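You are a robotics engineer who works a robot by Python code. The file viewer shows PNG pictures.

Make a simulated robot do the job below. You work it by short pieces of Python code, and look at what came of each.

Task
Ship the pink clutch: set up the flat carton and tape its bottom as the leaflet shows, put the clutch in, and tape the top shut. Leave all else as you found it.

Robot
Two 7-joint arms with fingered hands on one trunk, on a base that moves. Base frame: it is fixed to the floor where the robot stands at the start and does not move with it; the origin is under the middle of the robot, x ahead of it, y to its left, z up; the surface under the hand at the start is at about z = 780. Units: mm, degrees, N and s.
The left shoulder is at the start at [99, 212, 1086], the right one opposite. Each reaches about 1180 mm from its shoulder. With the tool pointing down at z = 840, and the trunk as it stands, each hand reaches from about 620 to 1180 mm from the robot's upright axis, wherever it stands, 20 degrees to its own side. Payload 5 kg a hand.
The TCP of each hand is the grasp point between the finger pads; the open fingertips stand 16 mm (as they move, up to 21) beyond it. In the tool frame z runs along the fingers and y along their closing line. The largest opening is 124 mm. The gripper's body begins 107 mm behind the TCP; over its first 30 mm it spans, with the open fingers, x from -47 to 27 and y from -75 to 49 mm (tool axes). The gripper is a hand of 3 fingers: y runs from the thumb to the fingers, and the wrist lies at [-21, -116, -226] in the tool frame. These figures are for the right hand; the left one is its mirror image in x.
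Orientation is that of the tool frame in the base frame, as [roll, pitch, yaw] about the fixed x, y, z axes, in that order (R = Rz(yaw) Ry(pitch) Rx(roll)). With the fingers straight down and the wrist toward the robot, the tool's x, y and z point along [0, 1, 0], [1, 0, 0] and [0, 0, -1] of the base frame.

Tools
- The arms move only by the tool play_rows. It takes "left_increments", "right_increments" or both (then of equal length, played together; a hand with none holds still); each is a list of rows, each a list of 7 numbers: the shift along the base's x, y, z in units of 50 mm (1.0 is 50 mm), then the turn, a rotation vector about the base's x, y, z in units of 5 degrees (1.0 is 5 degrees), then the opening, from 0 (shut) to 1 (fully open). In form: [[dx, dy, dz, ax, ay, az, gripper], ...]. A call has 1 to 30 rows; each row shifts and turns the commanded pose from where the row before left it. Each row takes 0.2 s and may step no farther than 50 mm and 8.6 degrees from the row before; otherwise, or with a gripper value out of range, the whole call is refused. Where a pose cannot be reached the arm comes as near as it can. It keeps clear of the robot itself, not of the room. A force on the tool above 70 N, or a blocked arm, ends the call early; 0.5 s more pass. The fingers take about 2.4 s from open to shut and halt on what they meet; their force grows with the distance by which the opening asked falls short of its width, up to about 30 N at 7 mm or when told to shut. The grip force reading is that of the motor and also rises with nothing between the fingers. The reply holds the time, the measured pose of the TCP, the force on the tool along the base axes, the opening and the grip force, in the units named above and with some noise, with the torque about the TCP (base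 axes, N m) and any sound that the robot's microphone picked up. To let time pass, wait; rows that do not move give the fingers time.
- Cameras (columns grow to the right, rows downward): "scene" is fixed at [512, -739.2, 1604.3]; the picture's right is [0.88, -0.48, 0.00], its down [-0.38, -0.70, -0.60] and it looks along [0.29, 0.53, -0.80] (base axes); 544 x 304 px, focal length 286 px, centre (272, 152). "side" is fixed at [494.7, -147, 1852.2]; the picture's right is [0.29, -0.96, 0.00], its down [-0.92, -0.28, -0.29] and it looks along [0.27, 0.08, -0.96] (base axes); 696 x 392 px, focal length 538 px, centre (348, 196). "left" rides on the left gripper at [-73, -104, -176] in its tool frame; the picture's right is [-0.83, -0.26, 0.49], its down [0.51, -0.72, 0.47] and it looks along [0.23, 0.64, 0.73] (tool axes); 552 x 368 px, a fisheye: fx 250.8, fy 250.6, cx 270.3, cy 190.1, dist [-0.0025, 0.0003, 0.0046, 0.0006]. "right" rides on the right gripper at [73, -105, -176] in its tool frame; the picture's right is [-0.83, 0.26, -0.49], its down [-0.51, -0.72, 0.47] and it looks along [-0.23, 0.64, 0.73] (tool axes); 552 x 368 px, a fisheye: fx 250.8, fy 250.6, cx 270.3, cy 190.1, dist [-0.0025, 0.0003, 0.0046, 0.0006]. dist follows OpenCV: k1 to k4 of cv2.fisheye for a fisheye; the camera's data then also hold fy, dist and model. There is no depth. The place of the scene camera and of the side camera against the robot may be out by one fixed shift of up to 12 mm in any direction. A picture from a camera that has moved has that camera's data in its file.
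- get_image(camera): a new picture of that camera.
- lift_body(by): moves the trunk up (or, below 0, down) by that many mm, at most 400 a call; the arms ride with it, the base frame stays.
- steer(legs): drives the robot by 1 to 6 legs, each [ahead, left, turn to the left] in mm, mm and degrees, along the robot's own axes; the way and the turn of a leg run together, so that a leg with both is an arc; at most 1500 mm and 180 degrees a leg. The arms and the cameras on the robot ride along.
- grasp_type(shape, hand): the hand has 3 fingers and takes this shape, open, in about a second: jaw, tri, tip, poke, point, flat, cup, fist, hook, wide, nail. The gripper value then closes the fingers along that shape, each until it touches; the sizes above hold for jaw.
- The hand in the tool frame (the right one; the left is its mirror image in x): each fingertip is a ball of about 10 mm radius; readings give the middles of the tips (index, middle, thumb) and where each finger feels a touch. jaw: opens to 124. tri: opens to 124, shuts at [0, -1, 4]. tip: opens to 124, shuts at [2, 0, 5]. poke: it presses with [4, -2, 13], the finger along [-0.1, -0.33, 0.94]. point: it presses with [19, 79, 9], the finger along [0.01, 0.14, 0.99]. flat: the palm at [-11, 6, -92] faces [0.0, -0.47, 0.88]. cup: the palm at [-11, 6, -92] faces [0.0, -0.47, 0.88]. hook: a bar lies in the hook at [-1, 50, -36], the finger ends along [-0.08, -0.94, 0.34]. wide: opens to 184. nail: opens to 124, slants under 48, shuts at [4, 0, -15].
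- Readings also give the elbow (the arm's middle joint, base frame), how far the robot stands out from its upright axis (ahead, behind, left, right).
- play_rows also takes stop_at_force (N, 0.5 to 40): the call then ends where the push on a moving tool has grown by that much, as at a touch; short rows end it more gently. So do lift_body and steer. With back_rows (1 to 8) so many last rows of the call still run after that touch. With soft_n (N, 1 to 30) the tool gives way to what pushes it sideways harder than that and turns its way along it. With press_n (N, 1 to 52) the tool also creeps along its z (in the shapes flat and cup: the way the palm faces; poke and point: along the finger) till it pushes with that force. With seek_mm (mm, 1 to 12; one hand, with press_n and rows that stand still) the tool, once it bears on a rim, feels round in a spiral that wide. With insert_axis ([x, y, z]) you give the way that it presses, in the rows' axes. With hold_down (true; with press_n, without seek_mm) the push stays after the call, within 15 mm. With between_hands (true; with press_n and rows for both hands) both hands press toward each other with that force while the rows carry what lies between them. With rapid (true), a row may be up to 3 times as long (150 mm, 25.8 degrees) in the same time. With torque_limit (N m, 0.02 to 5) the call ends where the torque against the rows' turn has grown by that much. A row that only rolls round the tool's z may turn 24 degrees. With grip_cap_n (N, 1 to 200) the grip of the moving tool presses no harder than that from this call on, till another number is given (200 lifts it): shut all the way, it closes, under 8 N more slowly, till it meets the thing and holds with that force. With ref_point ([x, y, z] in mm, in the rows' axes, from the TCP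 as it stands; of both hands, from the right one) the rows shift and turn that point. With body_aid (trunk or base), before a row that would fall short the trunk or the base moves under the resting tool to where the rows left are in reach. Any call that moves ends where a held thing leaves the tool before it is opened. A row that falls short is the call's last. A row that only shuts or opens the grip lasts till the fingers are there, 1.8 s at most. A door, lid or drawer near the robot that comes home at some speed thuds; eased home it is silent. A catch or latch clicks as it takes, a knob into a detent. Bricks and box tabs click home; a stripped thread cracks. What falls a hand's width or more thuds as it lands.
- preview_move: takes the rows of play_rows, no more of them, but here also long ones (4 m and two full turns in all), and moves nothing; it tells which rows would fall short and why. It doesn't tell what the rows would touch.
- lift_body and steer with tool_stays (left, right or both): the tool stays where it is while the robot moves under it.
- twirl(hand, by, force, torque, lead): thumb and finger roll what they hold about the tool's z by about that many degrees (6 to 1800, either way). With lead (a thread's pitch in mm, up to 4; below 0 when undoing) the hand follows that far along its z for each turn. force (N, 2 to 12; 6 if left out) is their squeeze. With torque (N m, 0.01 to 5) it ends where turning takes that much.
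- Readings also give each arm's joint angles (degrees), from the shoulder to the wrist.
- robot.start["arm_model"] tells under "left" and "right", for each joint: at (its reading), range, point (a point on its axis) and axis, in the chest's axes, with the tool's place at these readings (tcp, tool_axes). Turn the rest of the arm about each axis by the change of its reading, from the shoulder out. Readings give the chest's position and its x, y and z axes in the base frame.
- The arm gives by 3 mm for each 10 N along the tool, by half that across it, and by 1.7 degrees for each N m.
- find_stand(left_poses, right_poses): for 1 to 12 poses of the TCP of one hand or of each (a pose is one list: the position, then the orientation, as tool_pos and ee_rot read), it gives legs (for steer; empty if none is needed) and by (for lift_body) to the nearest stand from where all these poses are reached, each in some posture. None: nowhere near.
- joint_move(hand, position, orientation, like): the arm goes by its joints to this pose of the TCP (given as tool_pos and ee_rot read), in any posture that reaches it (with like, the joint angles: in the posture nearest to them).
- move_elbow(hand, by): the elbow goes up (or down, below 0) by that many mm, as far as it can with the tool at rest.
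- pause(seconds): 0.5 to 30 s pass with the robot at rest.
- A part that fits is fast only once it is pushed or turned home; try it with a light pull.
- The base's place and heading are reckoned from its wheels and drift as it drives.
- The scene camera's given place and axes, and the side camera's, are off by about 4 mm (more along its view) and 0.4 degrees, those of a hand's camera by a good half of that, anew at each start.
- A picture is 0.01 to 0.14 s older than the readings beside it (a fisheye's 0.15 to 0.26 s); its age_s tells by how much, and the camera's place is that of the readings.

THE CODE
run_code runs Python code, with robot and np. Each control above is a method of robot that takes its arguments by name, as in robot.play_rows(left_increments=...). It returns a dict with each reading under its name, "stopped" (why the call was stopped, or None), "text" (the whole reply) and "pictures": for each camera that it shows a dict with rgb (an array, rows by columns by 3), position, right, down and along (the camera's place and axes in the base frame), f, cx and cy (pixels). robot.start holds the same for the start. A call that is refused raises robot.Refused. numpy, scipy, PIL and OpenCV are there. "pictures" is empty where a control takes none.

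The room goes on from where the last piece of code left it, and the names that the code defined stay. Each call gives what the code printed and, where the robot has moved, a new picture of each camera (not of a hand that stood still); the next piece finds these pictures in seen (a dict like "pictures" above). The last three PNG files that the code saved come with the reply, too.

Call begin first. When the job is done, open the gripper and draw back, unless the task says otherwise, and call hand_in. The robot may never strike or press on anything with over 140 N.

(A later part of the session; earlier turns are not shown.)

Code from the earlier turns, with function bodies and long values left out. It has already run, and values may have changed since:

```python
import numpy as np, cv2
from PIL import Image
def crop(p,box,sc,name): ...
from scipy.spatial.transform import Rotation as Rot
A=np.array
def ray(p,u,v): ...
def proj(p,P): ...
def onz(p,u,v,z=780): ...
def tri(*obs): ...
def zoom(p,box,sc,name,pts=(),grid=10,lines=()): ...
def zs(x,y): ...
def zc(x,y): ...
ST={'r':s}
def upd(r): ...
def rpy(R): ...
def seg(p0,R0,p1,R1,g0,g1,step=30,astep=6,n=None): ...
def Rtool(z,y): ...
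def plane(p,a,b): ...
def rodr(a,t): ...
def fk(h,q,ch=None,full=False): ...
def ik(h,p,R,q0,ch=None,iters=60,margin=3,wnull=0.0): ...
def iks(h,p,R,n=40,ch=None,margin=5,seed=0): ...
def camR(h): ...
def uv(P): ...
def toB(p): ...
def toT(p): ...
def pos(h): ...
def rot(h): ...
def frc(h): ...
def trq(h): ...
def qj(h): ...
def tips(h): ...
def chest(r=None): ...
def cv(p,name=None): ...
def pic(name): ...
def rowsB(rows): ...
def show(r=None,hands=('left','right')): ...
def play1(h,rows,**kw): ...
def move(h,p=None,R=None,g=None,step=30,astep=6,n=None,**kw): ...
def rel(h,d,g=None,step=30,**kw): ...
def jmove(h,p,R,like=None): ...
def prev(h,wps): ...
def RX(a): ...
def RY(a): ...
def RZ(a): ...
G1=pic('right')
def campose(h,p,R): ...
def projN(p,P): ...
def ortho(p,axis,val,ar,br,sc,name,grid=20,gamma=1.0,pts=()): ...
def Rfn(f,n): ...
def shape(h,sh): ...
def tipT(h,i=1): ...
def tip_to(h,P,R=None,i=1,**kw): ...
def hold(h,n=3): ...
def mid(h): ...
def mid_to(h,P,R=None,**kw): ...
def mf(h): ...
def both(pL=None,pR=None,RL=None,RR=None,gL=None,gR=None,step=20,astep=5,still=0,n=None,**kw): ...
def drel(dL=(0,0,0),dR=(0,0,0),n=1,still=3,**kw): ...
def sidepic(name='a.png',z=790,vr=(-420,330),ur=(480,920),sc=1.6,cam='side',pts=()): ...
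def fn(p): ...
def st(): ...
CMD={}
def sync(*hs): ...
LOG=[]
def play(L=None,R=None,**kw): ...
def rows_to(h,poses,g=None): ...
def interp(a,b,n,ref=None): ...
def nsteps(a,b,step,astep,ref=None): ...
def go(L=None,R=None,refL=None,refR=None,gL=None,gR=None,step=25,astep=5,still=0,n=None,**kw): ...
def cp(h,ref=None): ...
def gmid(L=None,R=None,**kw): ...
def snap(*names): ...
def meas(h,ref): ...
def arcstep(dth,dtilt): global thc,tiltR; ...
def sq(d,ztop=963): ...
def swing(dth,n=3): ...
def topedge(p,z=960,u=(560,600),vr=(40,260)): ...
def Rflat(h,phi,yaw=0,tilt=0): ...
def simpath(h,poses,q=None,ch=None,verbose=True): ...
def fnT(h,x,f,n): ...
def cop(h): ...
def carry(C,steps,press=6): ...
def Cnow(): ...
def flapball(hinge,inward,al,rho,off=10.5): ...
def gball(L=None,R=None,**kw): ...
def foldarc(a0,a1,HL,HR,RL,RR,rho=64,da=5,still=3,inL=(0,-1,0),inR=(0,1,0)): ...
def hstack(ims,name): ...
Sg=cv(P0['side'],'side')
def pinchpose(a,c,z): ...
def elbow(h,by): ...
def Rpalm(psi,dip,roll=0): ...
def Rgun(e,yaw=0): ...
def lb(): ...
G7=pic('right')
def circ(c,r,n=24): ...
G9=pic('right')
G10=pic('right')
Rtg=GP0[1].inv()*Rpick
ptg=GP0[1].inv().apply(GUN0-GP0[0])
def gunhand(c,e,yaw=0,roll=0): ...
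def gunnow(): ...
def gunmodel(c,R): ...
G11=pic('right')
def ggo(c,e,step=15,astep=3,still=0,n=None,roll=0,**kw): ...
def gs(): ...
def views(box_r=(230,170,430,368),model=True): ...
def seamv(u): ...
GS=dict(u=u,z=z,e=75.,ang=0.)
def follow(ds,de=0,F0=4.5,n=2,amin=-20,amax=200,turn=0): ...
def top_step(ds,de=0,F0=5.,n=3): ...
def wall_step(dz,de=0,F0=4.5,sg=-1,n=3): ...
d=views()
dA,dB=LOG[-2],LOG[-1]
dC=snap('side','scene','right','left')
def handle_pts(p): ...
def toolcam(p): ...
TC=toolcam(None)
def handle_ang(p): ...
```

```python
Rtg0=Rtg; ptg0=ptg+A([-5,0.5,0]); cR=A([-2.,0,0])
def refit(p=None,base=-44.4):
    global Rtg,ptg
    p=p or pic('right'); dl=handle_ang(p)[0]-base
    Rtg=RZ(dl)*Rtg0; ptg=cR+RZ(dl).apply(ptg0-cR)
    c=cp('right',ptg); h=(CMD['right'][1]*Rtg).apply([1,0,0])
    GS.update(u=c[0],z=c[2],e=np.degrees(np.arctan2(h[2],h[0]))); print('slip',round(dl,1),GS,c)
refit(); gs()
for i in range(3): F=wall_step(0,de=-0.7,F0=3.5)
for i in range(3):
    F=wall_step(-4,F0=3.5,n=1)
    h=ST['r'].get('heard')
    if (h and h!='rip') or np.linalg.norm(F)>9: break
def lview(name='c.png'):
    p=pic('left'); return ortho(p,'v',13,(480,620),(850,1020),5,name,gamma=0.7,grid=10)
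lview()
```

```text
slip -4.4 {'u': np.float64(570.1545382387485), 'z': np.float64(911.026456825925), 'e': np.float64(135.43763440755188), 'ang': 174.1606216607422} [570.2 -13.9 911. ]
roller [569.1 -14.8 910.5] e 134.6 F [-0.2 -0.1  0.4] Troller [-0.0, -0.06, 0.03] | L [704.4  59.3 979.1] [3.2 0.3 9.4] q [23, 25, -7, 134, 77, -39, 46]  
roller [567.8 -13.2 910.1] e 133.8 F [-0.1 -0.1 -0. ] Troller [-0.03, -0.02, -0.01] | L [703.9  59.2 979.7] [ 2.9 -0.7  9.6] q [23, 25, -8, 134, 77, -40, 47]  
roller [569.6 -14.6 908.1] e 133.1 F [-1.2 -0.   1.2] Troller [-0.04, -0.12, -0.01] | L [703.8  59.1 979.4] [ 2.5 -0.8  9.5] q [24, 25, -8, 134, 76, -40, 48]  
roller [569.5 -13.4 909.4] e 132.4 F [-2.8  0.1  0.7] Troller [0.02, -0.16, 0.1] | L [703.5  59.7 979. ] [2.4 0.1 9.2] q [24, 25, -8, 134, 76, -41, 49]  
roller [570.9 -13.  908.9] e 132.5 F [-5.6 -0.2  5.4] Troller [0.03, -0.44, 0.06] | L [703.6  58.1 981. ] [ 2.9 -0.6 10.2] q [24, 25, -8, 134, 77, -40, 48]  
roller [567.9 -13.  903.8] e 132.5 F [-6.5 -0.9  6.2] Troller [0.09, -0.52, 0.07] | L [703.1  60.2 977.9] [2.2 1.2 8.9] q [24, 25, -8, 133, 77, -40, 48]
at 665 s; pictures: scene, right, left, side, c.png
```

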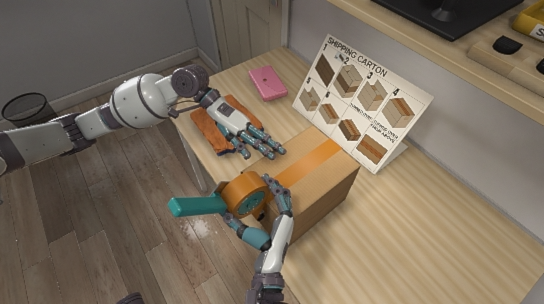

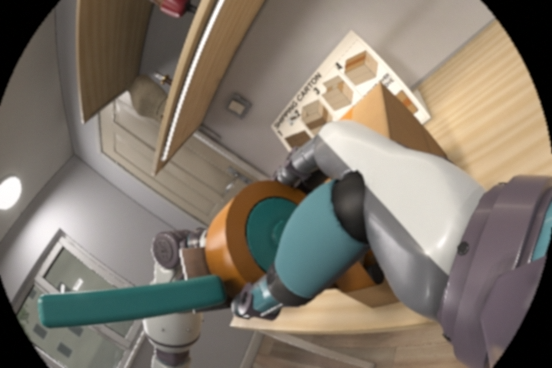

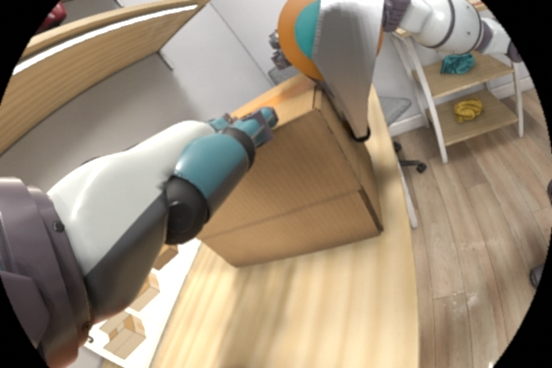

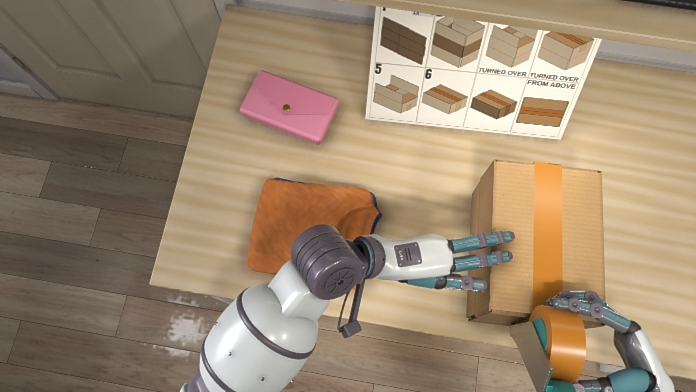

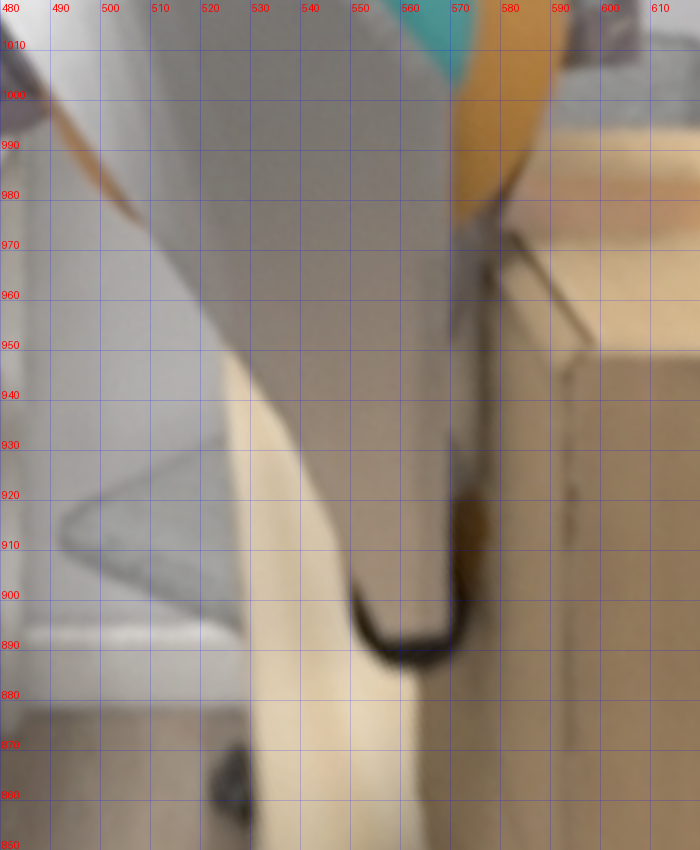

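```python
def gto(u=None,z=None,e=None,n=3,**kw):
    for k,v in(('u',u),('z',z),('e',e)):
        if v is not None: GS[k]=v
    ggo([GS['u'],seamv(GS['u']),GS['z']],GS['e'],n=n,still=3,**kw); return gs()
gto(u=GS['u']-7,z=GS['z']+4,e=141); refit(); gs()
ims=[lview(None)]
for i in range(4):
    F=gto(z=GS['z']-6,n=1)
    h=ST['r'].get('heard')
    if (h and h!='rip') or np.linalg.norm(F)>5: break
ims.append(lview(None)); hstack(ims,'c.png')
```

```text
roller [564.1 -14.1 905.7] e 140.2 F [-0.3  0.2  0.1] Troller [-0.05, -0.08, 0.0] | L [703.   58.6 979.4] [2.2 0.4 9.5] q [20, 25, -8, 134, 83, -36, 34]  
slip -4.0 {'u': np.float64(565.550354233397), 'z': np.float64(906.7714005404157), 'e': np.float64(140.66179341044543), 'ang': 174.1606216607422} [565.6 -14.  906.8]
roller [563.5 -14.1 905.5] e 139.9 F [-0.3  0.2  0.1] Troller [-0.05, -0.08, 0.0] | L [703.   58.6 979.4] [2.2 0.4 9.5] q [20, 25, -8, 134, 83, -36, 34]  
roller [563.  -13.  899.6] e 140.2 F [-0.3 -0.4 -0.1] Troller [-0.0, -0.11, -0.01] | L [703.   58.6 979.5] [1.9 0.2 9.8] q [19, 25, -8, 134, 85, -35, 32]  
roller [564.  -12.5 893.4] e 140.2 F [ 0.1 -0.1  0.1] Troller [-0.06, -0.03, 0.01] | L [702.6  58.9 979.7] [ 2.1 -0.3  9.8] q [19, 25, -8, 133, 86, -35, 30]  
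roller [563.7 -13.9 886.9] e 140.2 F [0.1 0.1 0. ] Troller [-0.03, -0.05, 0.02] | L [702.6  59.5 979.8] [1.6 0.6 9.6] q [19, 25, -8, 132, 87, -35, 28]  
roller [562.5 -15.  881.1] e 140.2 F [ 0.3  0.  -0.2] Troller [-0.03, -0.03, -0.02] | L [702.4  59.2 979.3] [1.6 0.4 9.6] q [18, 25, -8, 132, 88, -35, 27]
at 672 s; pictures: scene, right, left, side, c.png
```

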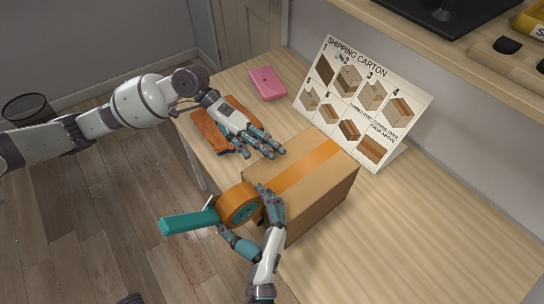

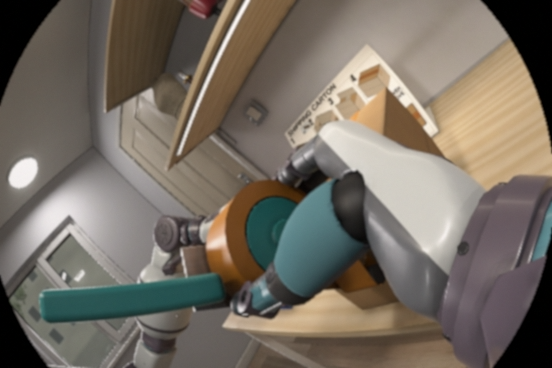

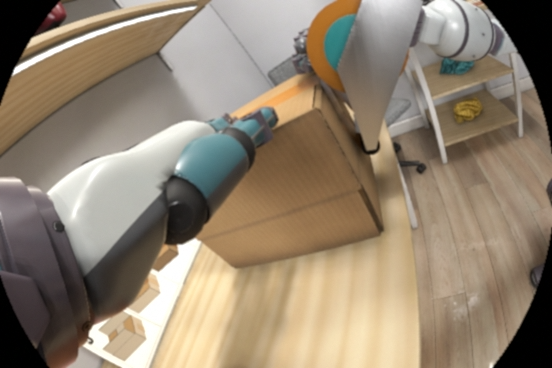

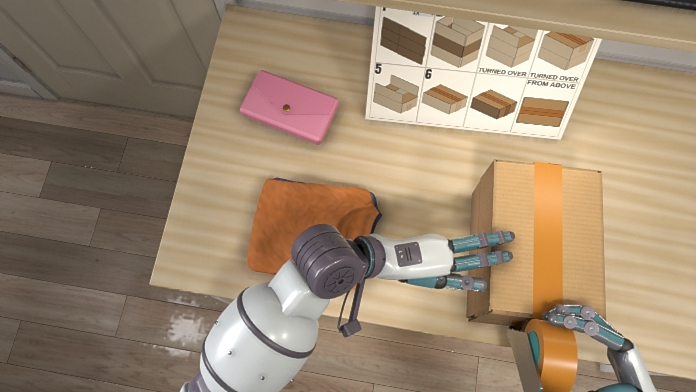

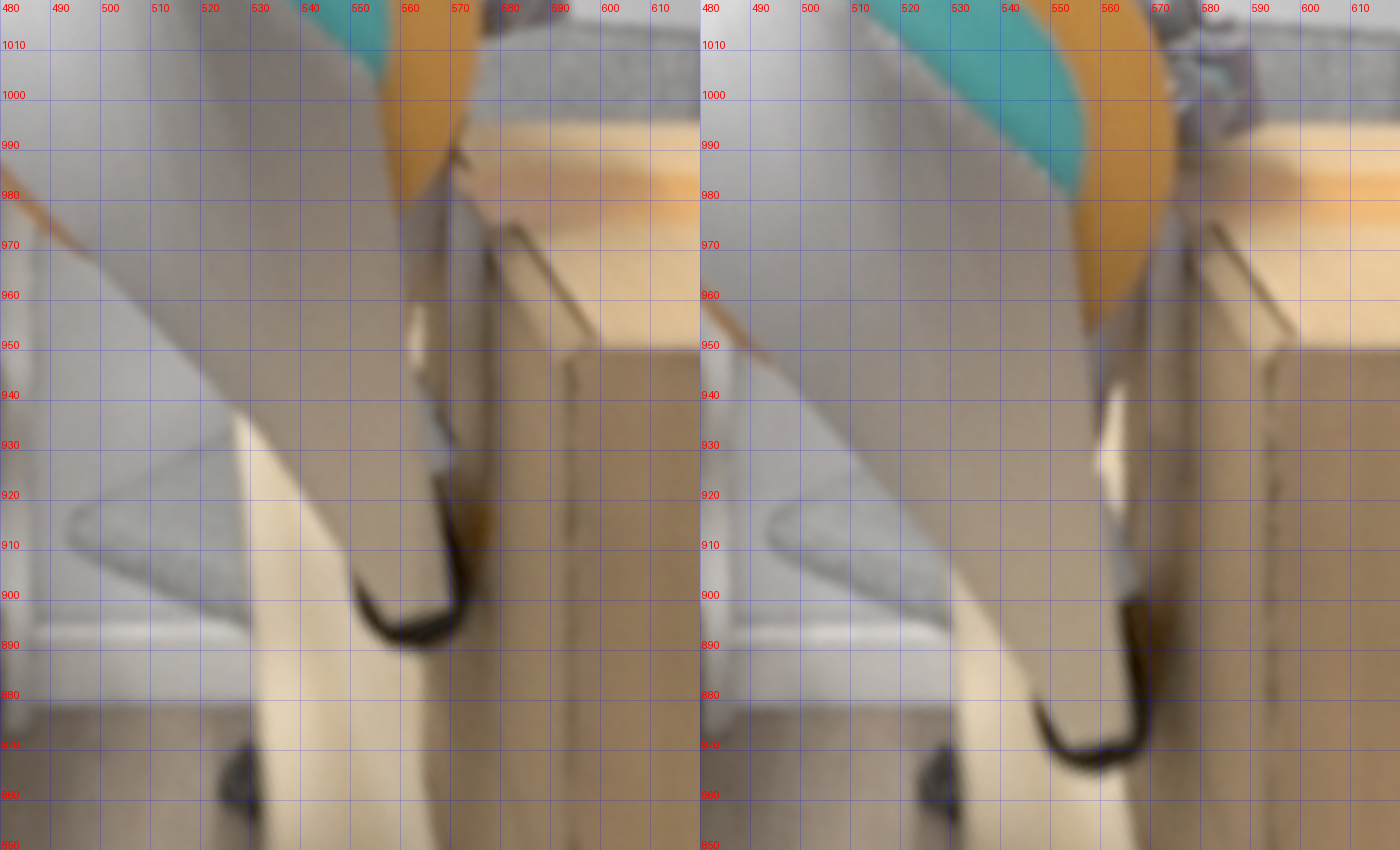

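```python
ims=[]
F=gto(u=GS['u']-6,z=915,n=6); ims.append(lview(None))
F=gto(z=940,n=5); ims.append(lview(None)); hstack(ims,'c.png')
d=views(model=False)
```

```text
roller [557.5 -14.5 914.4] e 140.2 F [-0.  -0.4  0.3] Troller [0.01, -0.02, 0.05] | L [702.4  59.2 979.4] [ 1.6 -0.4  9.8] q [20, 25, -7, 136, 83, -36, 35]  
roller [558.  -14.4 938.4] e 140.2 F [-0.1 -0.2 -0. ] Troller [-0.02, -0.03, 0.02] | L [702.4  59.2 979.4] [ 1.6 -0.   9.2] q [22, 26, -6, 138, 79, -37, 41]
at 676 s; pictures: scene, right, left, side, c.png, a.png, b.png
```

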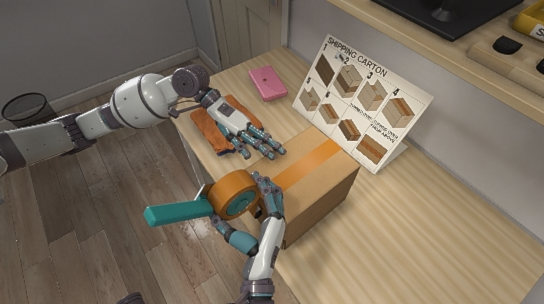

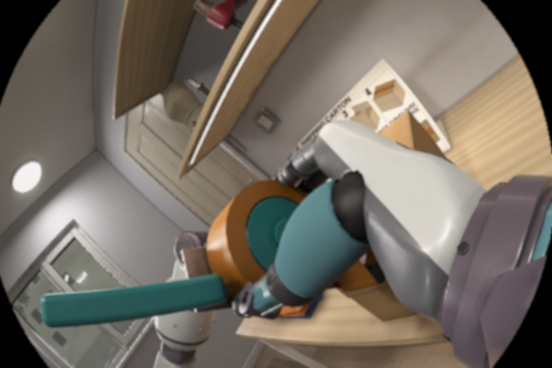

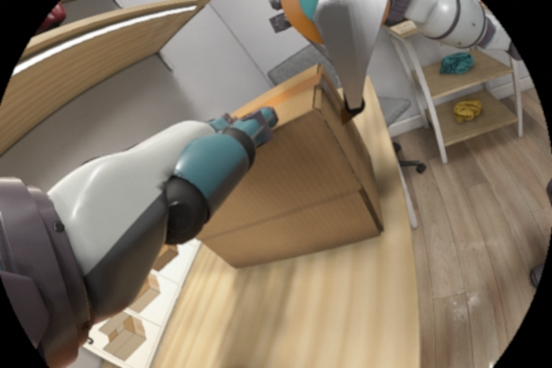

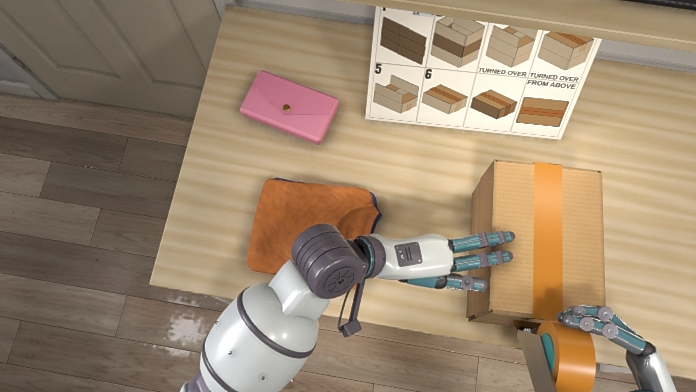

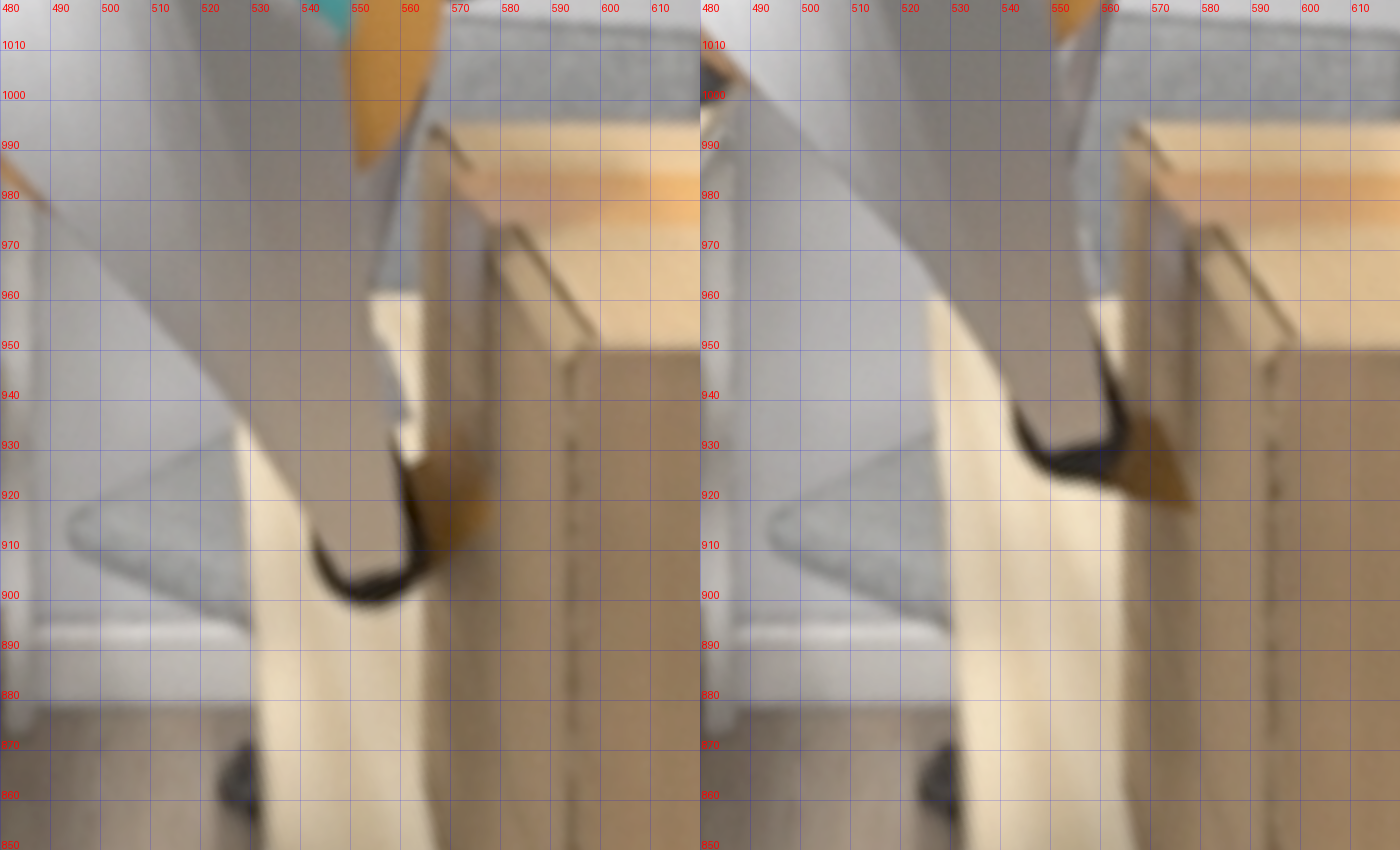

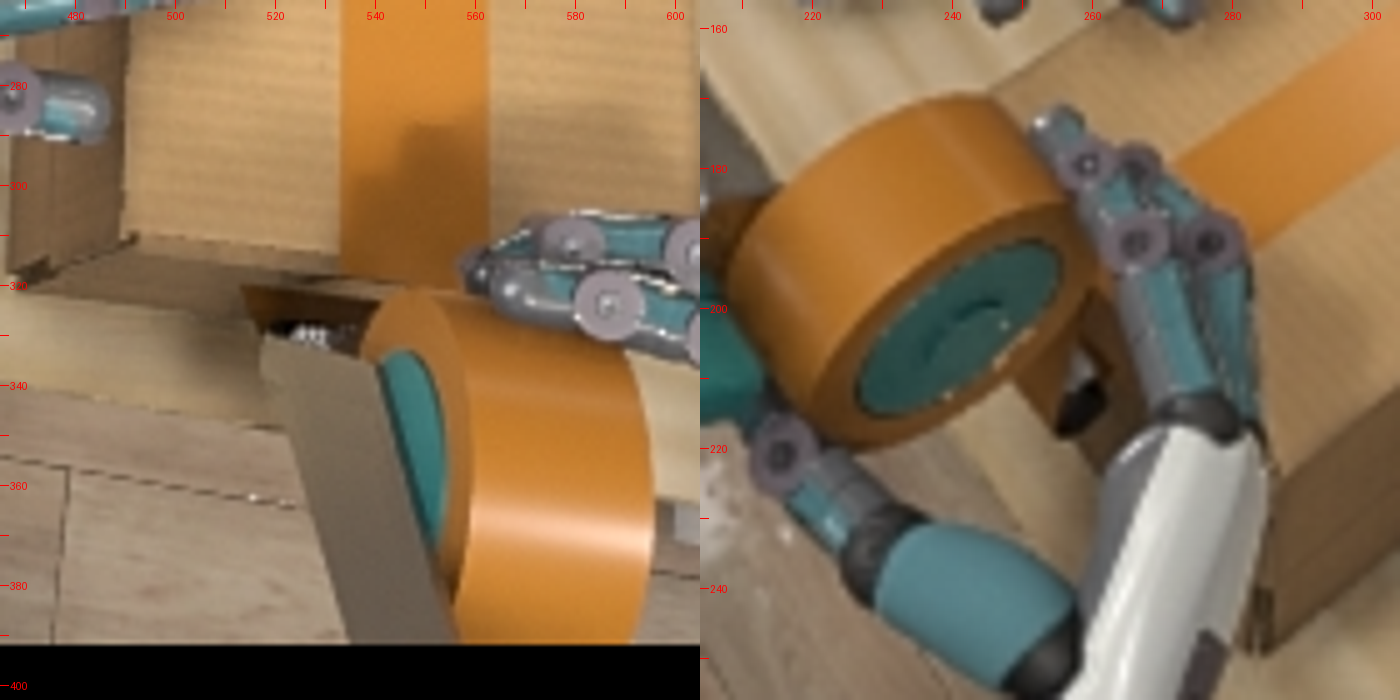

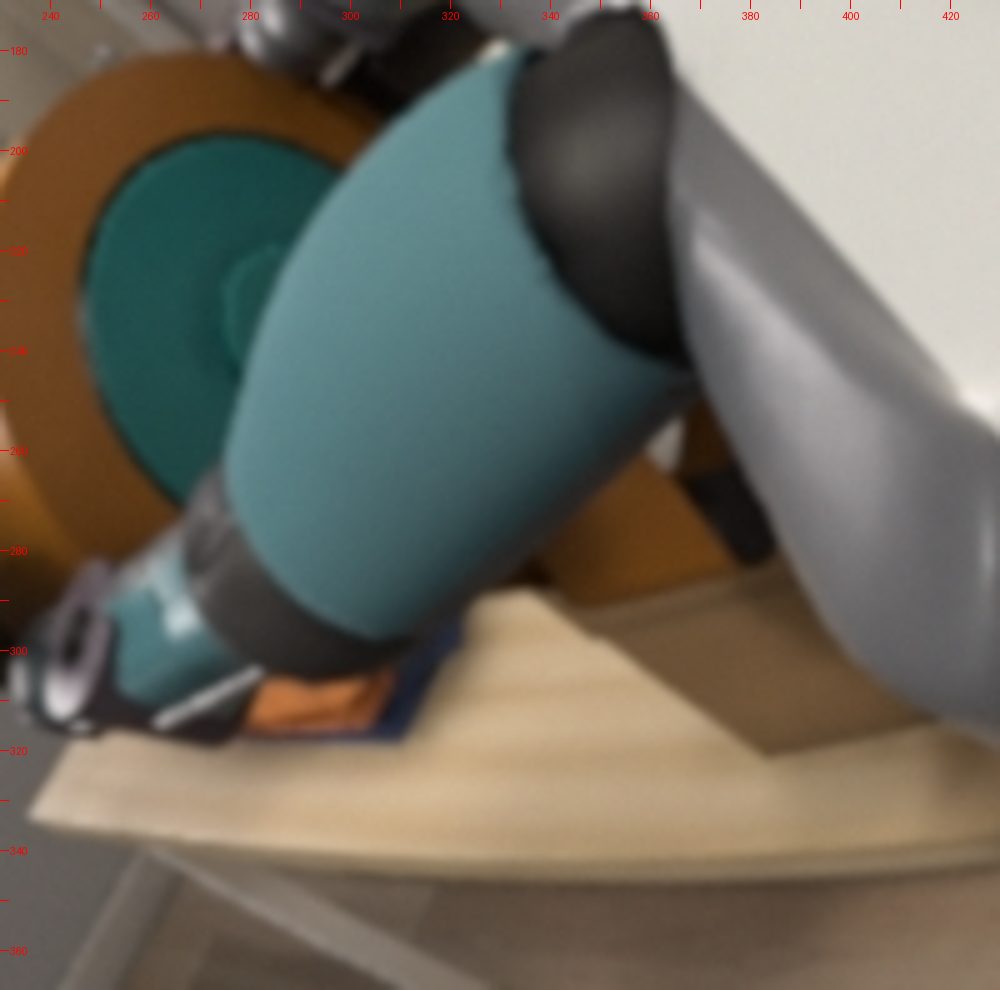

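```python
F=gto(u=563,z=922,e=138,n=5)
for i in range(8):
    F=gto(u=GS['u']+1.5,n=1)
    if F[0]<-1.5: break
for i in range(7):
    F=wall_step(0,de=-2.5,F0=3)
    h=ST['r'].get('heard')
    if (h and h!='rip') or np.linalg.norm(F)>7: break
lview()
```

```text
roller [561.9 -14.3 921.1] e 137.8 F [-0.1  0.2  0.1] Troller [-0.06, -0.07, 0.01] | L [703.1  58.9 978.6] [1.4 0.6 9. ] q [22, 26, -7, 136, 79, -38, 42]  
roller [563.1 -13.3 921.7] e 137.8 F [-0.3 -0.2 -0.1] Troller [-0.03, -0.07, -0.01] | L [702.9  59.4 979.5] [ 1.4 -0.5  9.4] q [22, 26, -7, 136, 79, -38, 42]  
roller [564.7 -13.6 922.1] e 137.8 F [-0.4 -0.  -0. ] Troller [-0.03, -0.09, 0.04] | L [704.5  59.6 979.5] [ 1.5 -0.8 11.1] q [22, 26, -7, 136, 79, -38, 42]  
roller [565.7 -12.2 922. ] e 137.8 F [-0.3 -0.   0.1] Troller [-0.09, -0.1, -0.0] | L [702.4  57.9 979. ] [0.6 0.5 8.7] q [22, 26, -7, 135, 79, -38, 42]  
roller [566.7 -14.3 921.5] e 137.8 F [0.1 0.1 0.2] Troller [-0.05, -0.08, -0.01] | L [702.8  58.  978.9] [ 1.2 -0.4  9.6] q [23, 26, -7, 135, 79, -38, 42]  
roller [569.5 -14.9 920.9] e 137.8 F [0.1 0.4 0.1] Troller [-0.05, -0.06, 0.01] | L [702.6  57.6 979.3] [ 1.2 -0.3  9.7] q [23, 26, -8, 135, 79, -38, 42]  
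roller [569.7 -15.  921.3] e 137.6 F [-1.4  0.   0.1] Troller [-0.02, -0.07, 0.01] | L [702.6  57.9 979.9] [ 0.7 -0.2  9.2] q [23, 26, -8, 135, 79, -38, 43]  
roller [569.6 -15.1 920.7] e 137.3 F [-2.1 -0.2  0.3] Troller [0.01, -0.03, 0.04] | L [702.5  58.1 979.9] [ 1.2 -0.5  9.6] q [23, 26, -8, 135, 79, -38, 43]  
roller [569.4 -12.6 921. ] e 135.0 F [-2.1 -0.2  0.3] Troller [-0.06, 0.01, 0.03] | L [702.6  58.3 979.3] [ 0.9 -0.   8.9] q [24, 26, -8, 134, 77, -39, 47]  
roller [570.5 -14.1 921.2] e 132.0 F [-3.9 -0.4  0.8] Troller [0.03, -0.12, 0.11] | L [702.5  57.7 979.4] [ 1.7 -0.3  9.6] q [25, 26, -8, 134, 75, -41, 52]  {'heard': 'snap'}
at 689 s; pictures: scene, right, side, c.png
```

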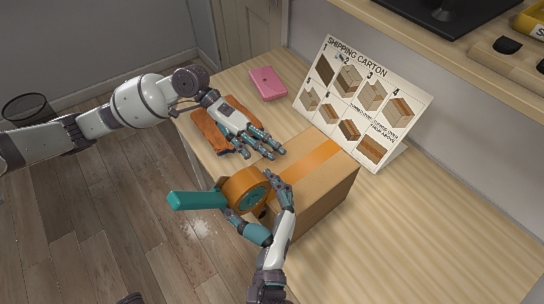

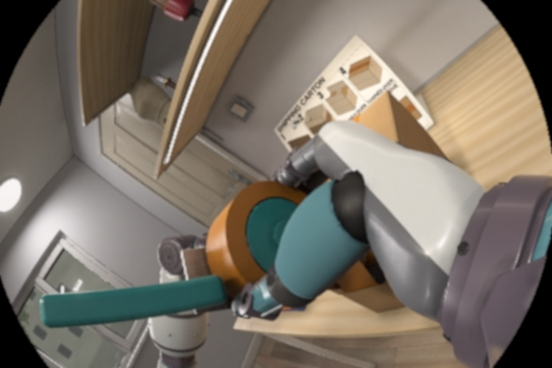

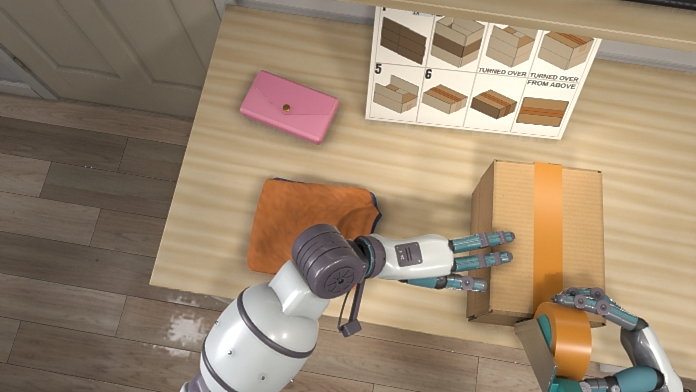

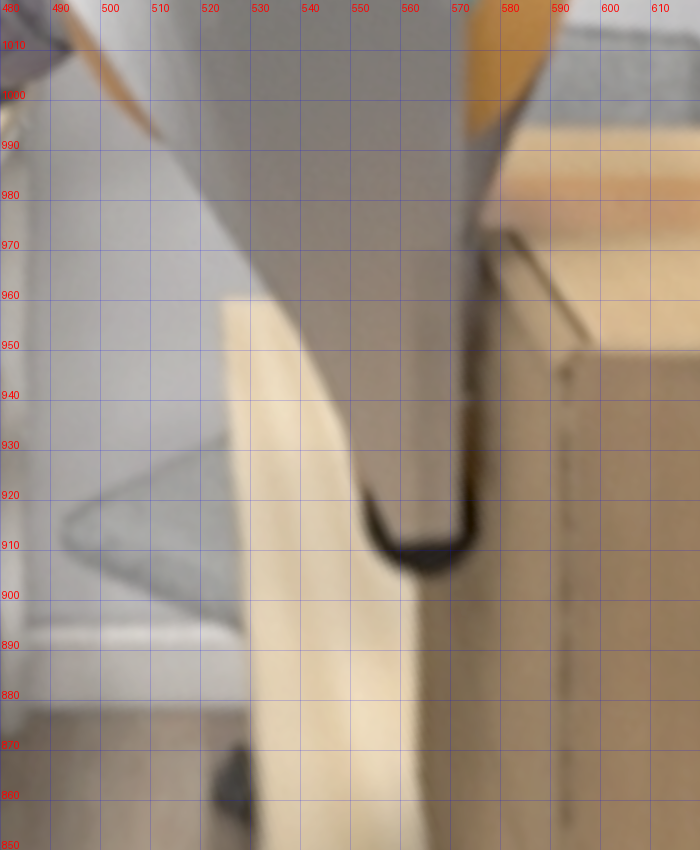

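```python
F=gto(u=545,e=135,n=5); a=lview(None)
F=gto(u=530,z=960,e=125,n=6); b=lview(None); hstack([a,b],'c.png')
d=views(model=False)
```

```text
roller [543.  -14.6 921.1] e 134.6 F [0.  0.  0.2] Troller [-0.05, -0.02, -0.0] | L [702.2  57.9 979.4] [0.7 0.3 9.3] q [20, 26, -6, 138, 76, -39, 48]  
roller [528.1 -16.1 959.2] e 124.8 F [-0.1  0.1 -0.1] Troller [-0.04, -0.05, -0.01] | L [702.5  58.9 980.9] [ 0.9  0.1 10.2] q [27, 26, -5, 142, 67, -50, 70]
at 693 s; pictures: scene, right, side, c.png, a.png, b.png
```

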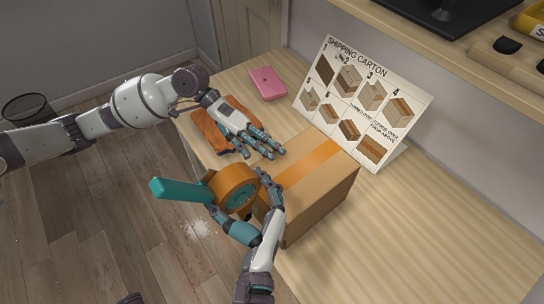

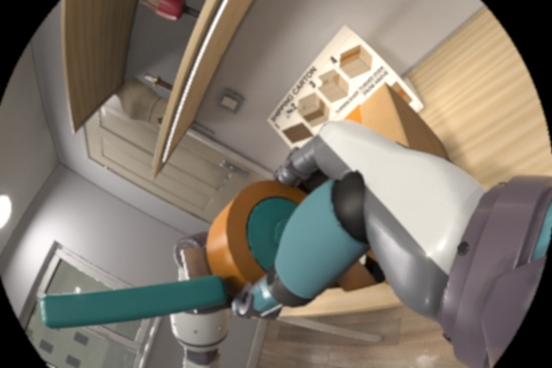

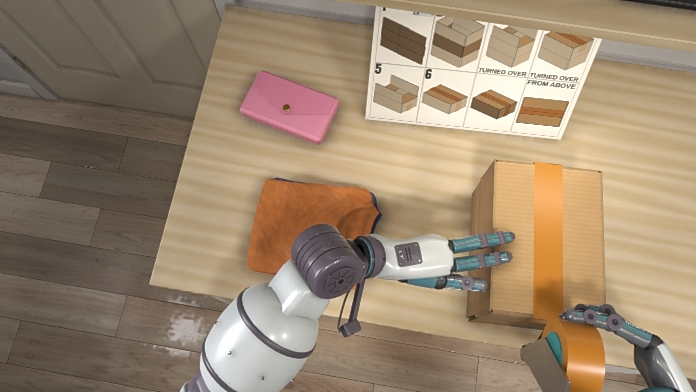

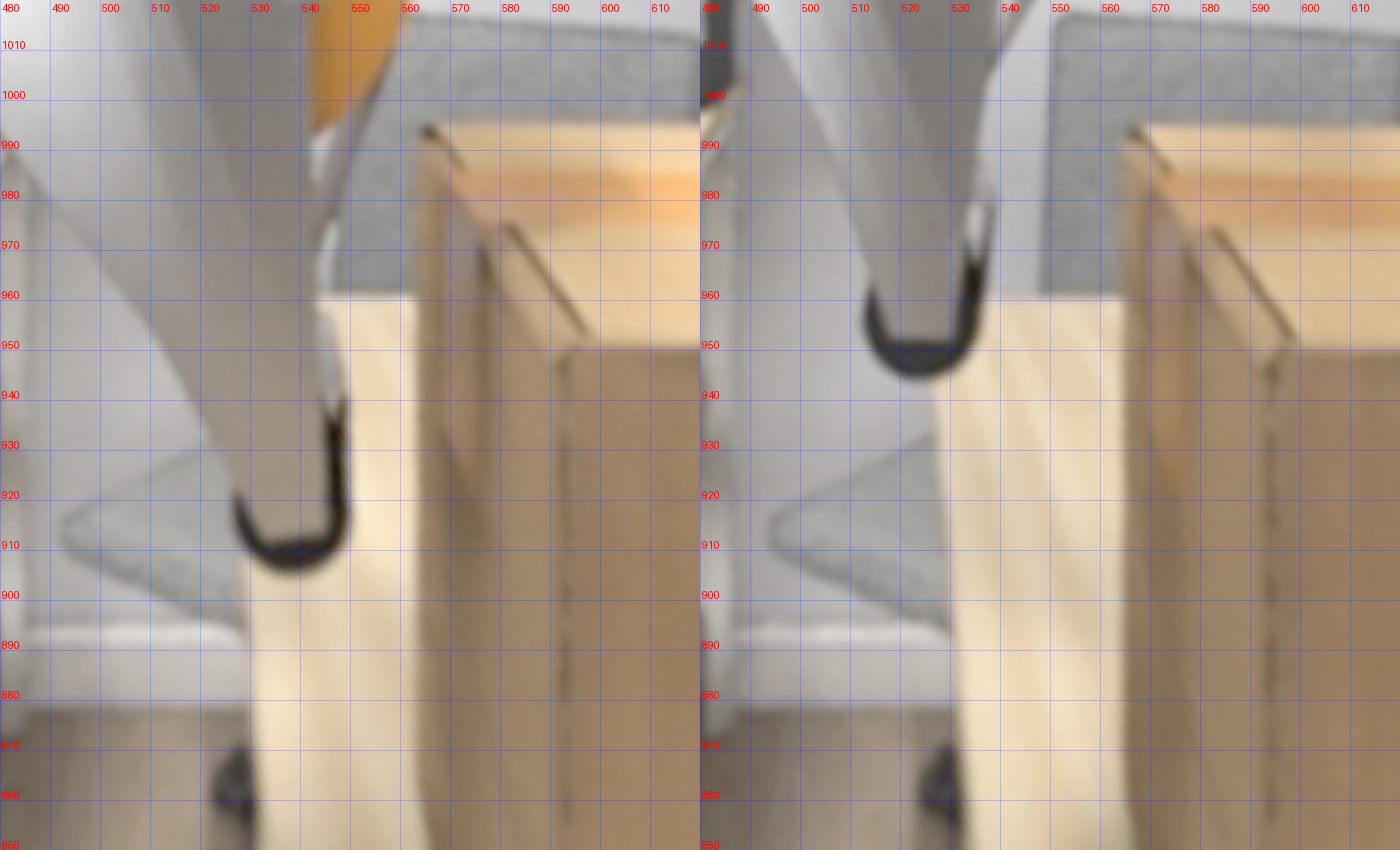

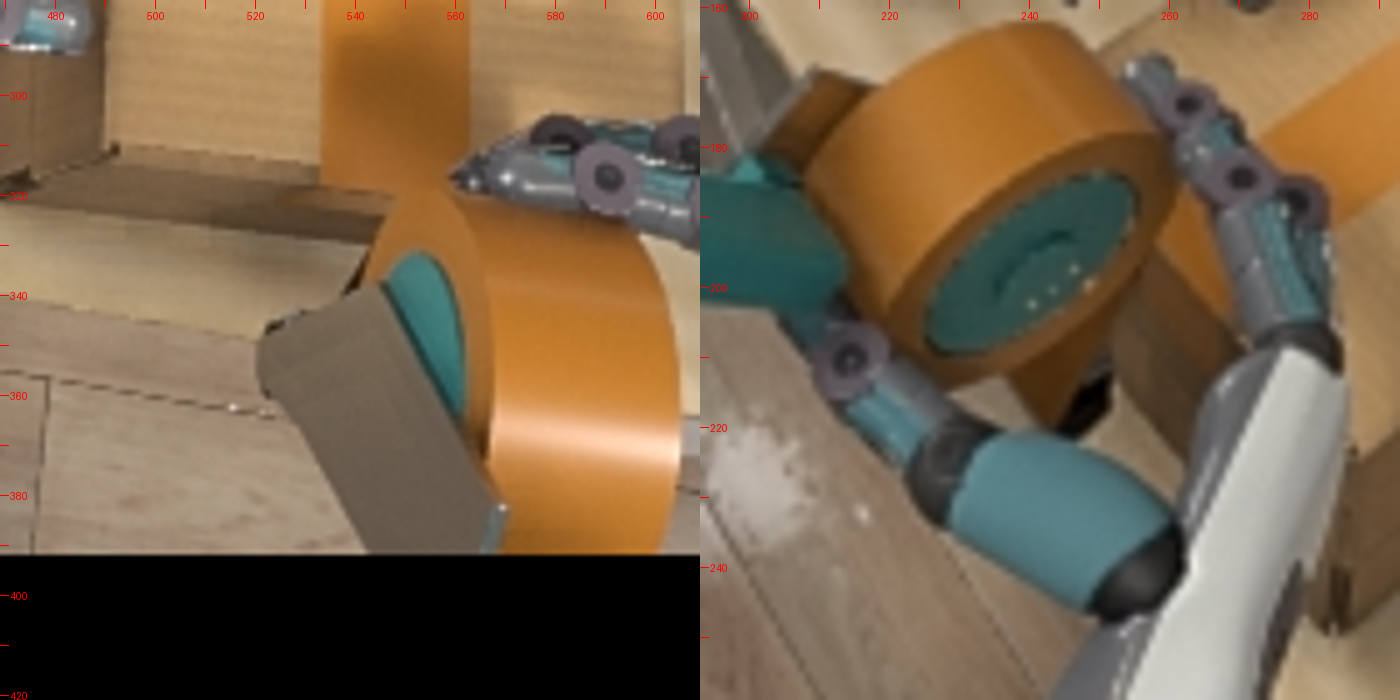

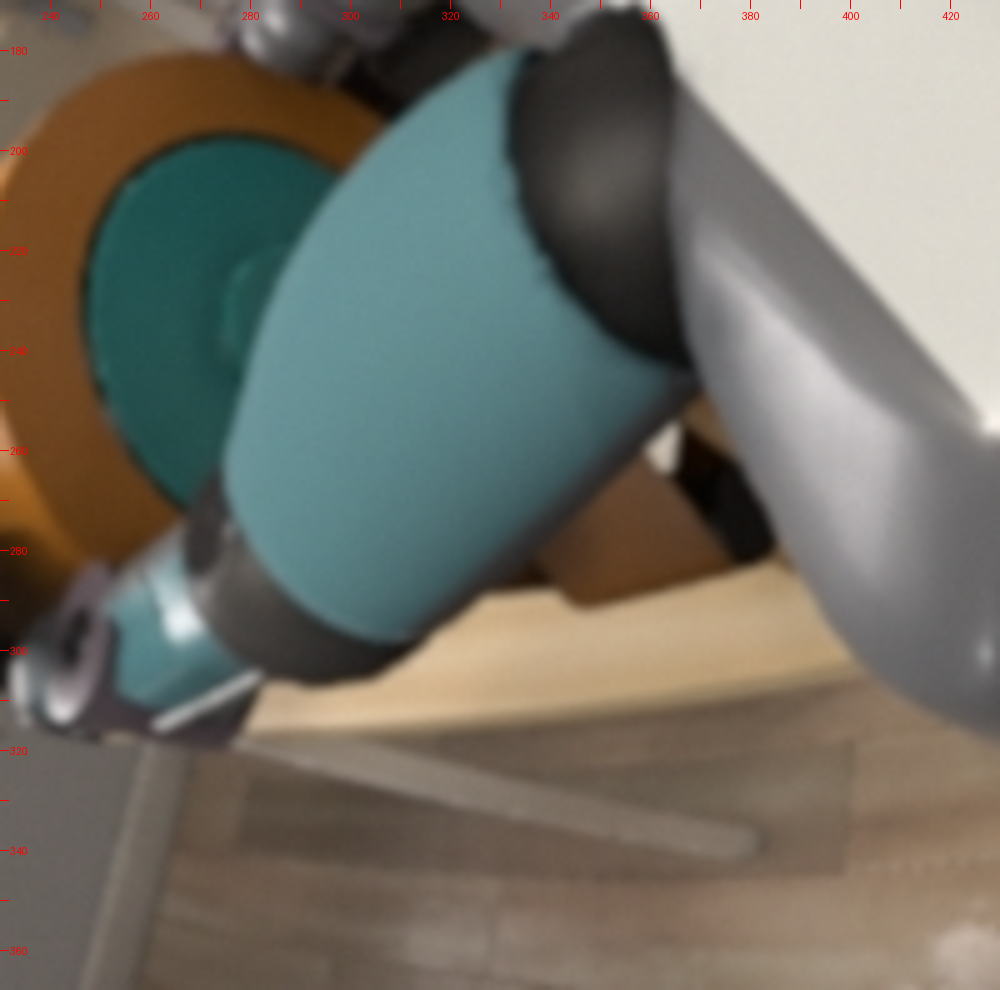

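```python
np.set_printoptions(precision=1,suppress=True)
show()
d=snap('side','scene','left','right')
Image.fromarray(d['side']['rgb']).resize((1392,784),Image.BICUBIC).save('a.png')
Image.fromarray(d['scene']['rgb']).resize((1360,760),Image.BICUBIC).save('b.png')
hstack([Image.fromarray(d['left']['rgb']),Image.fromarray(d['right']['rgb'])],'c.png')
for n in ('side','scene'): print(n,d[n]['position'],d[n]['along'])
```

```text
t 693.0 stopped: None
  left [646.9 159.3 915.2] z [0.13, -0.32, -0.94] y [0.34, -0.88, 0.34] F [ 1.2 -0.3 11.9] T [-1.08, -0.48, 0.05] gap 0.0 gf 0.2 q [50, 44, -18, 115, 86, -67, -35] elb [242, 538, 920]
  right [ 516.9  -21.5 1083.9] z [-0.04, 1.0, -0.01] y [1.0, 0.03, -0.07] F [-0.5 -0.3 -4.2] T [-0.02, -0.04, -0.01] gap 103.2 gf 30.4 q [27, 26, -5, 142, 67, -50, 70] elb [101, -416, 797]
    left_mean force : [0.83, 0.22, 10.23]
    left_touch : [[-16.8, 114.9, -21.0], [14.9, 128.1, -16.5], None]
    right_mean force : [-0.1, 0.08, -4.29]
    right_touch : [[7.6, 51.1, -18.4], [-14.8, 53.8, 5.9], [-3.1, -51.9, 1.0]]
side [ 470.5  284.3 1852.2] [ 0.3  0.  -1. ]
scene [ 403.9 -305.3 1604.3] [ 0.4  0.5 -0.8]
at 693 s; pictures: a.png, b.png, c.png
```

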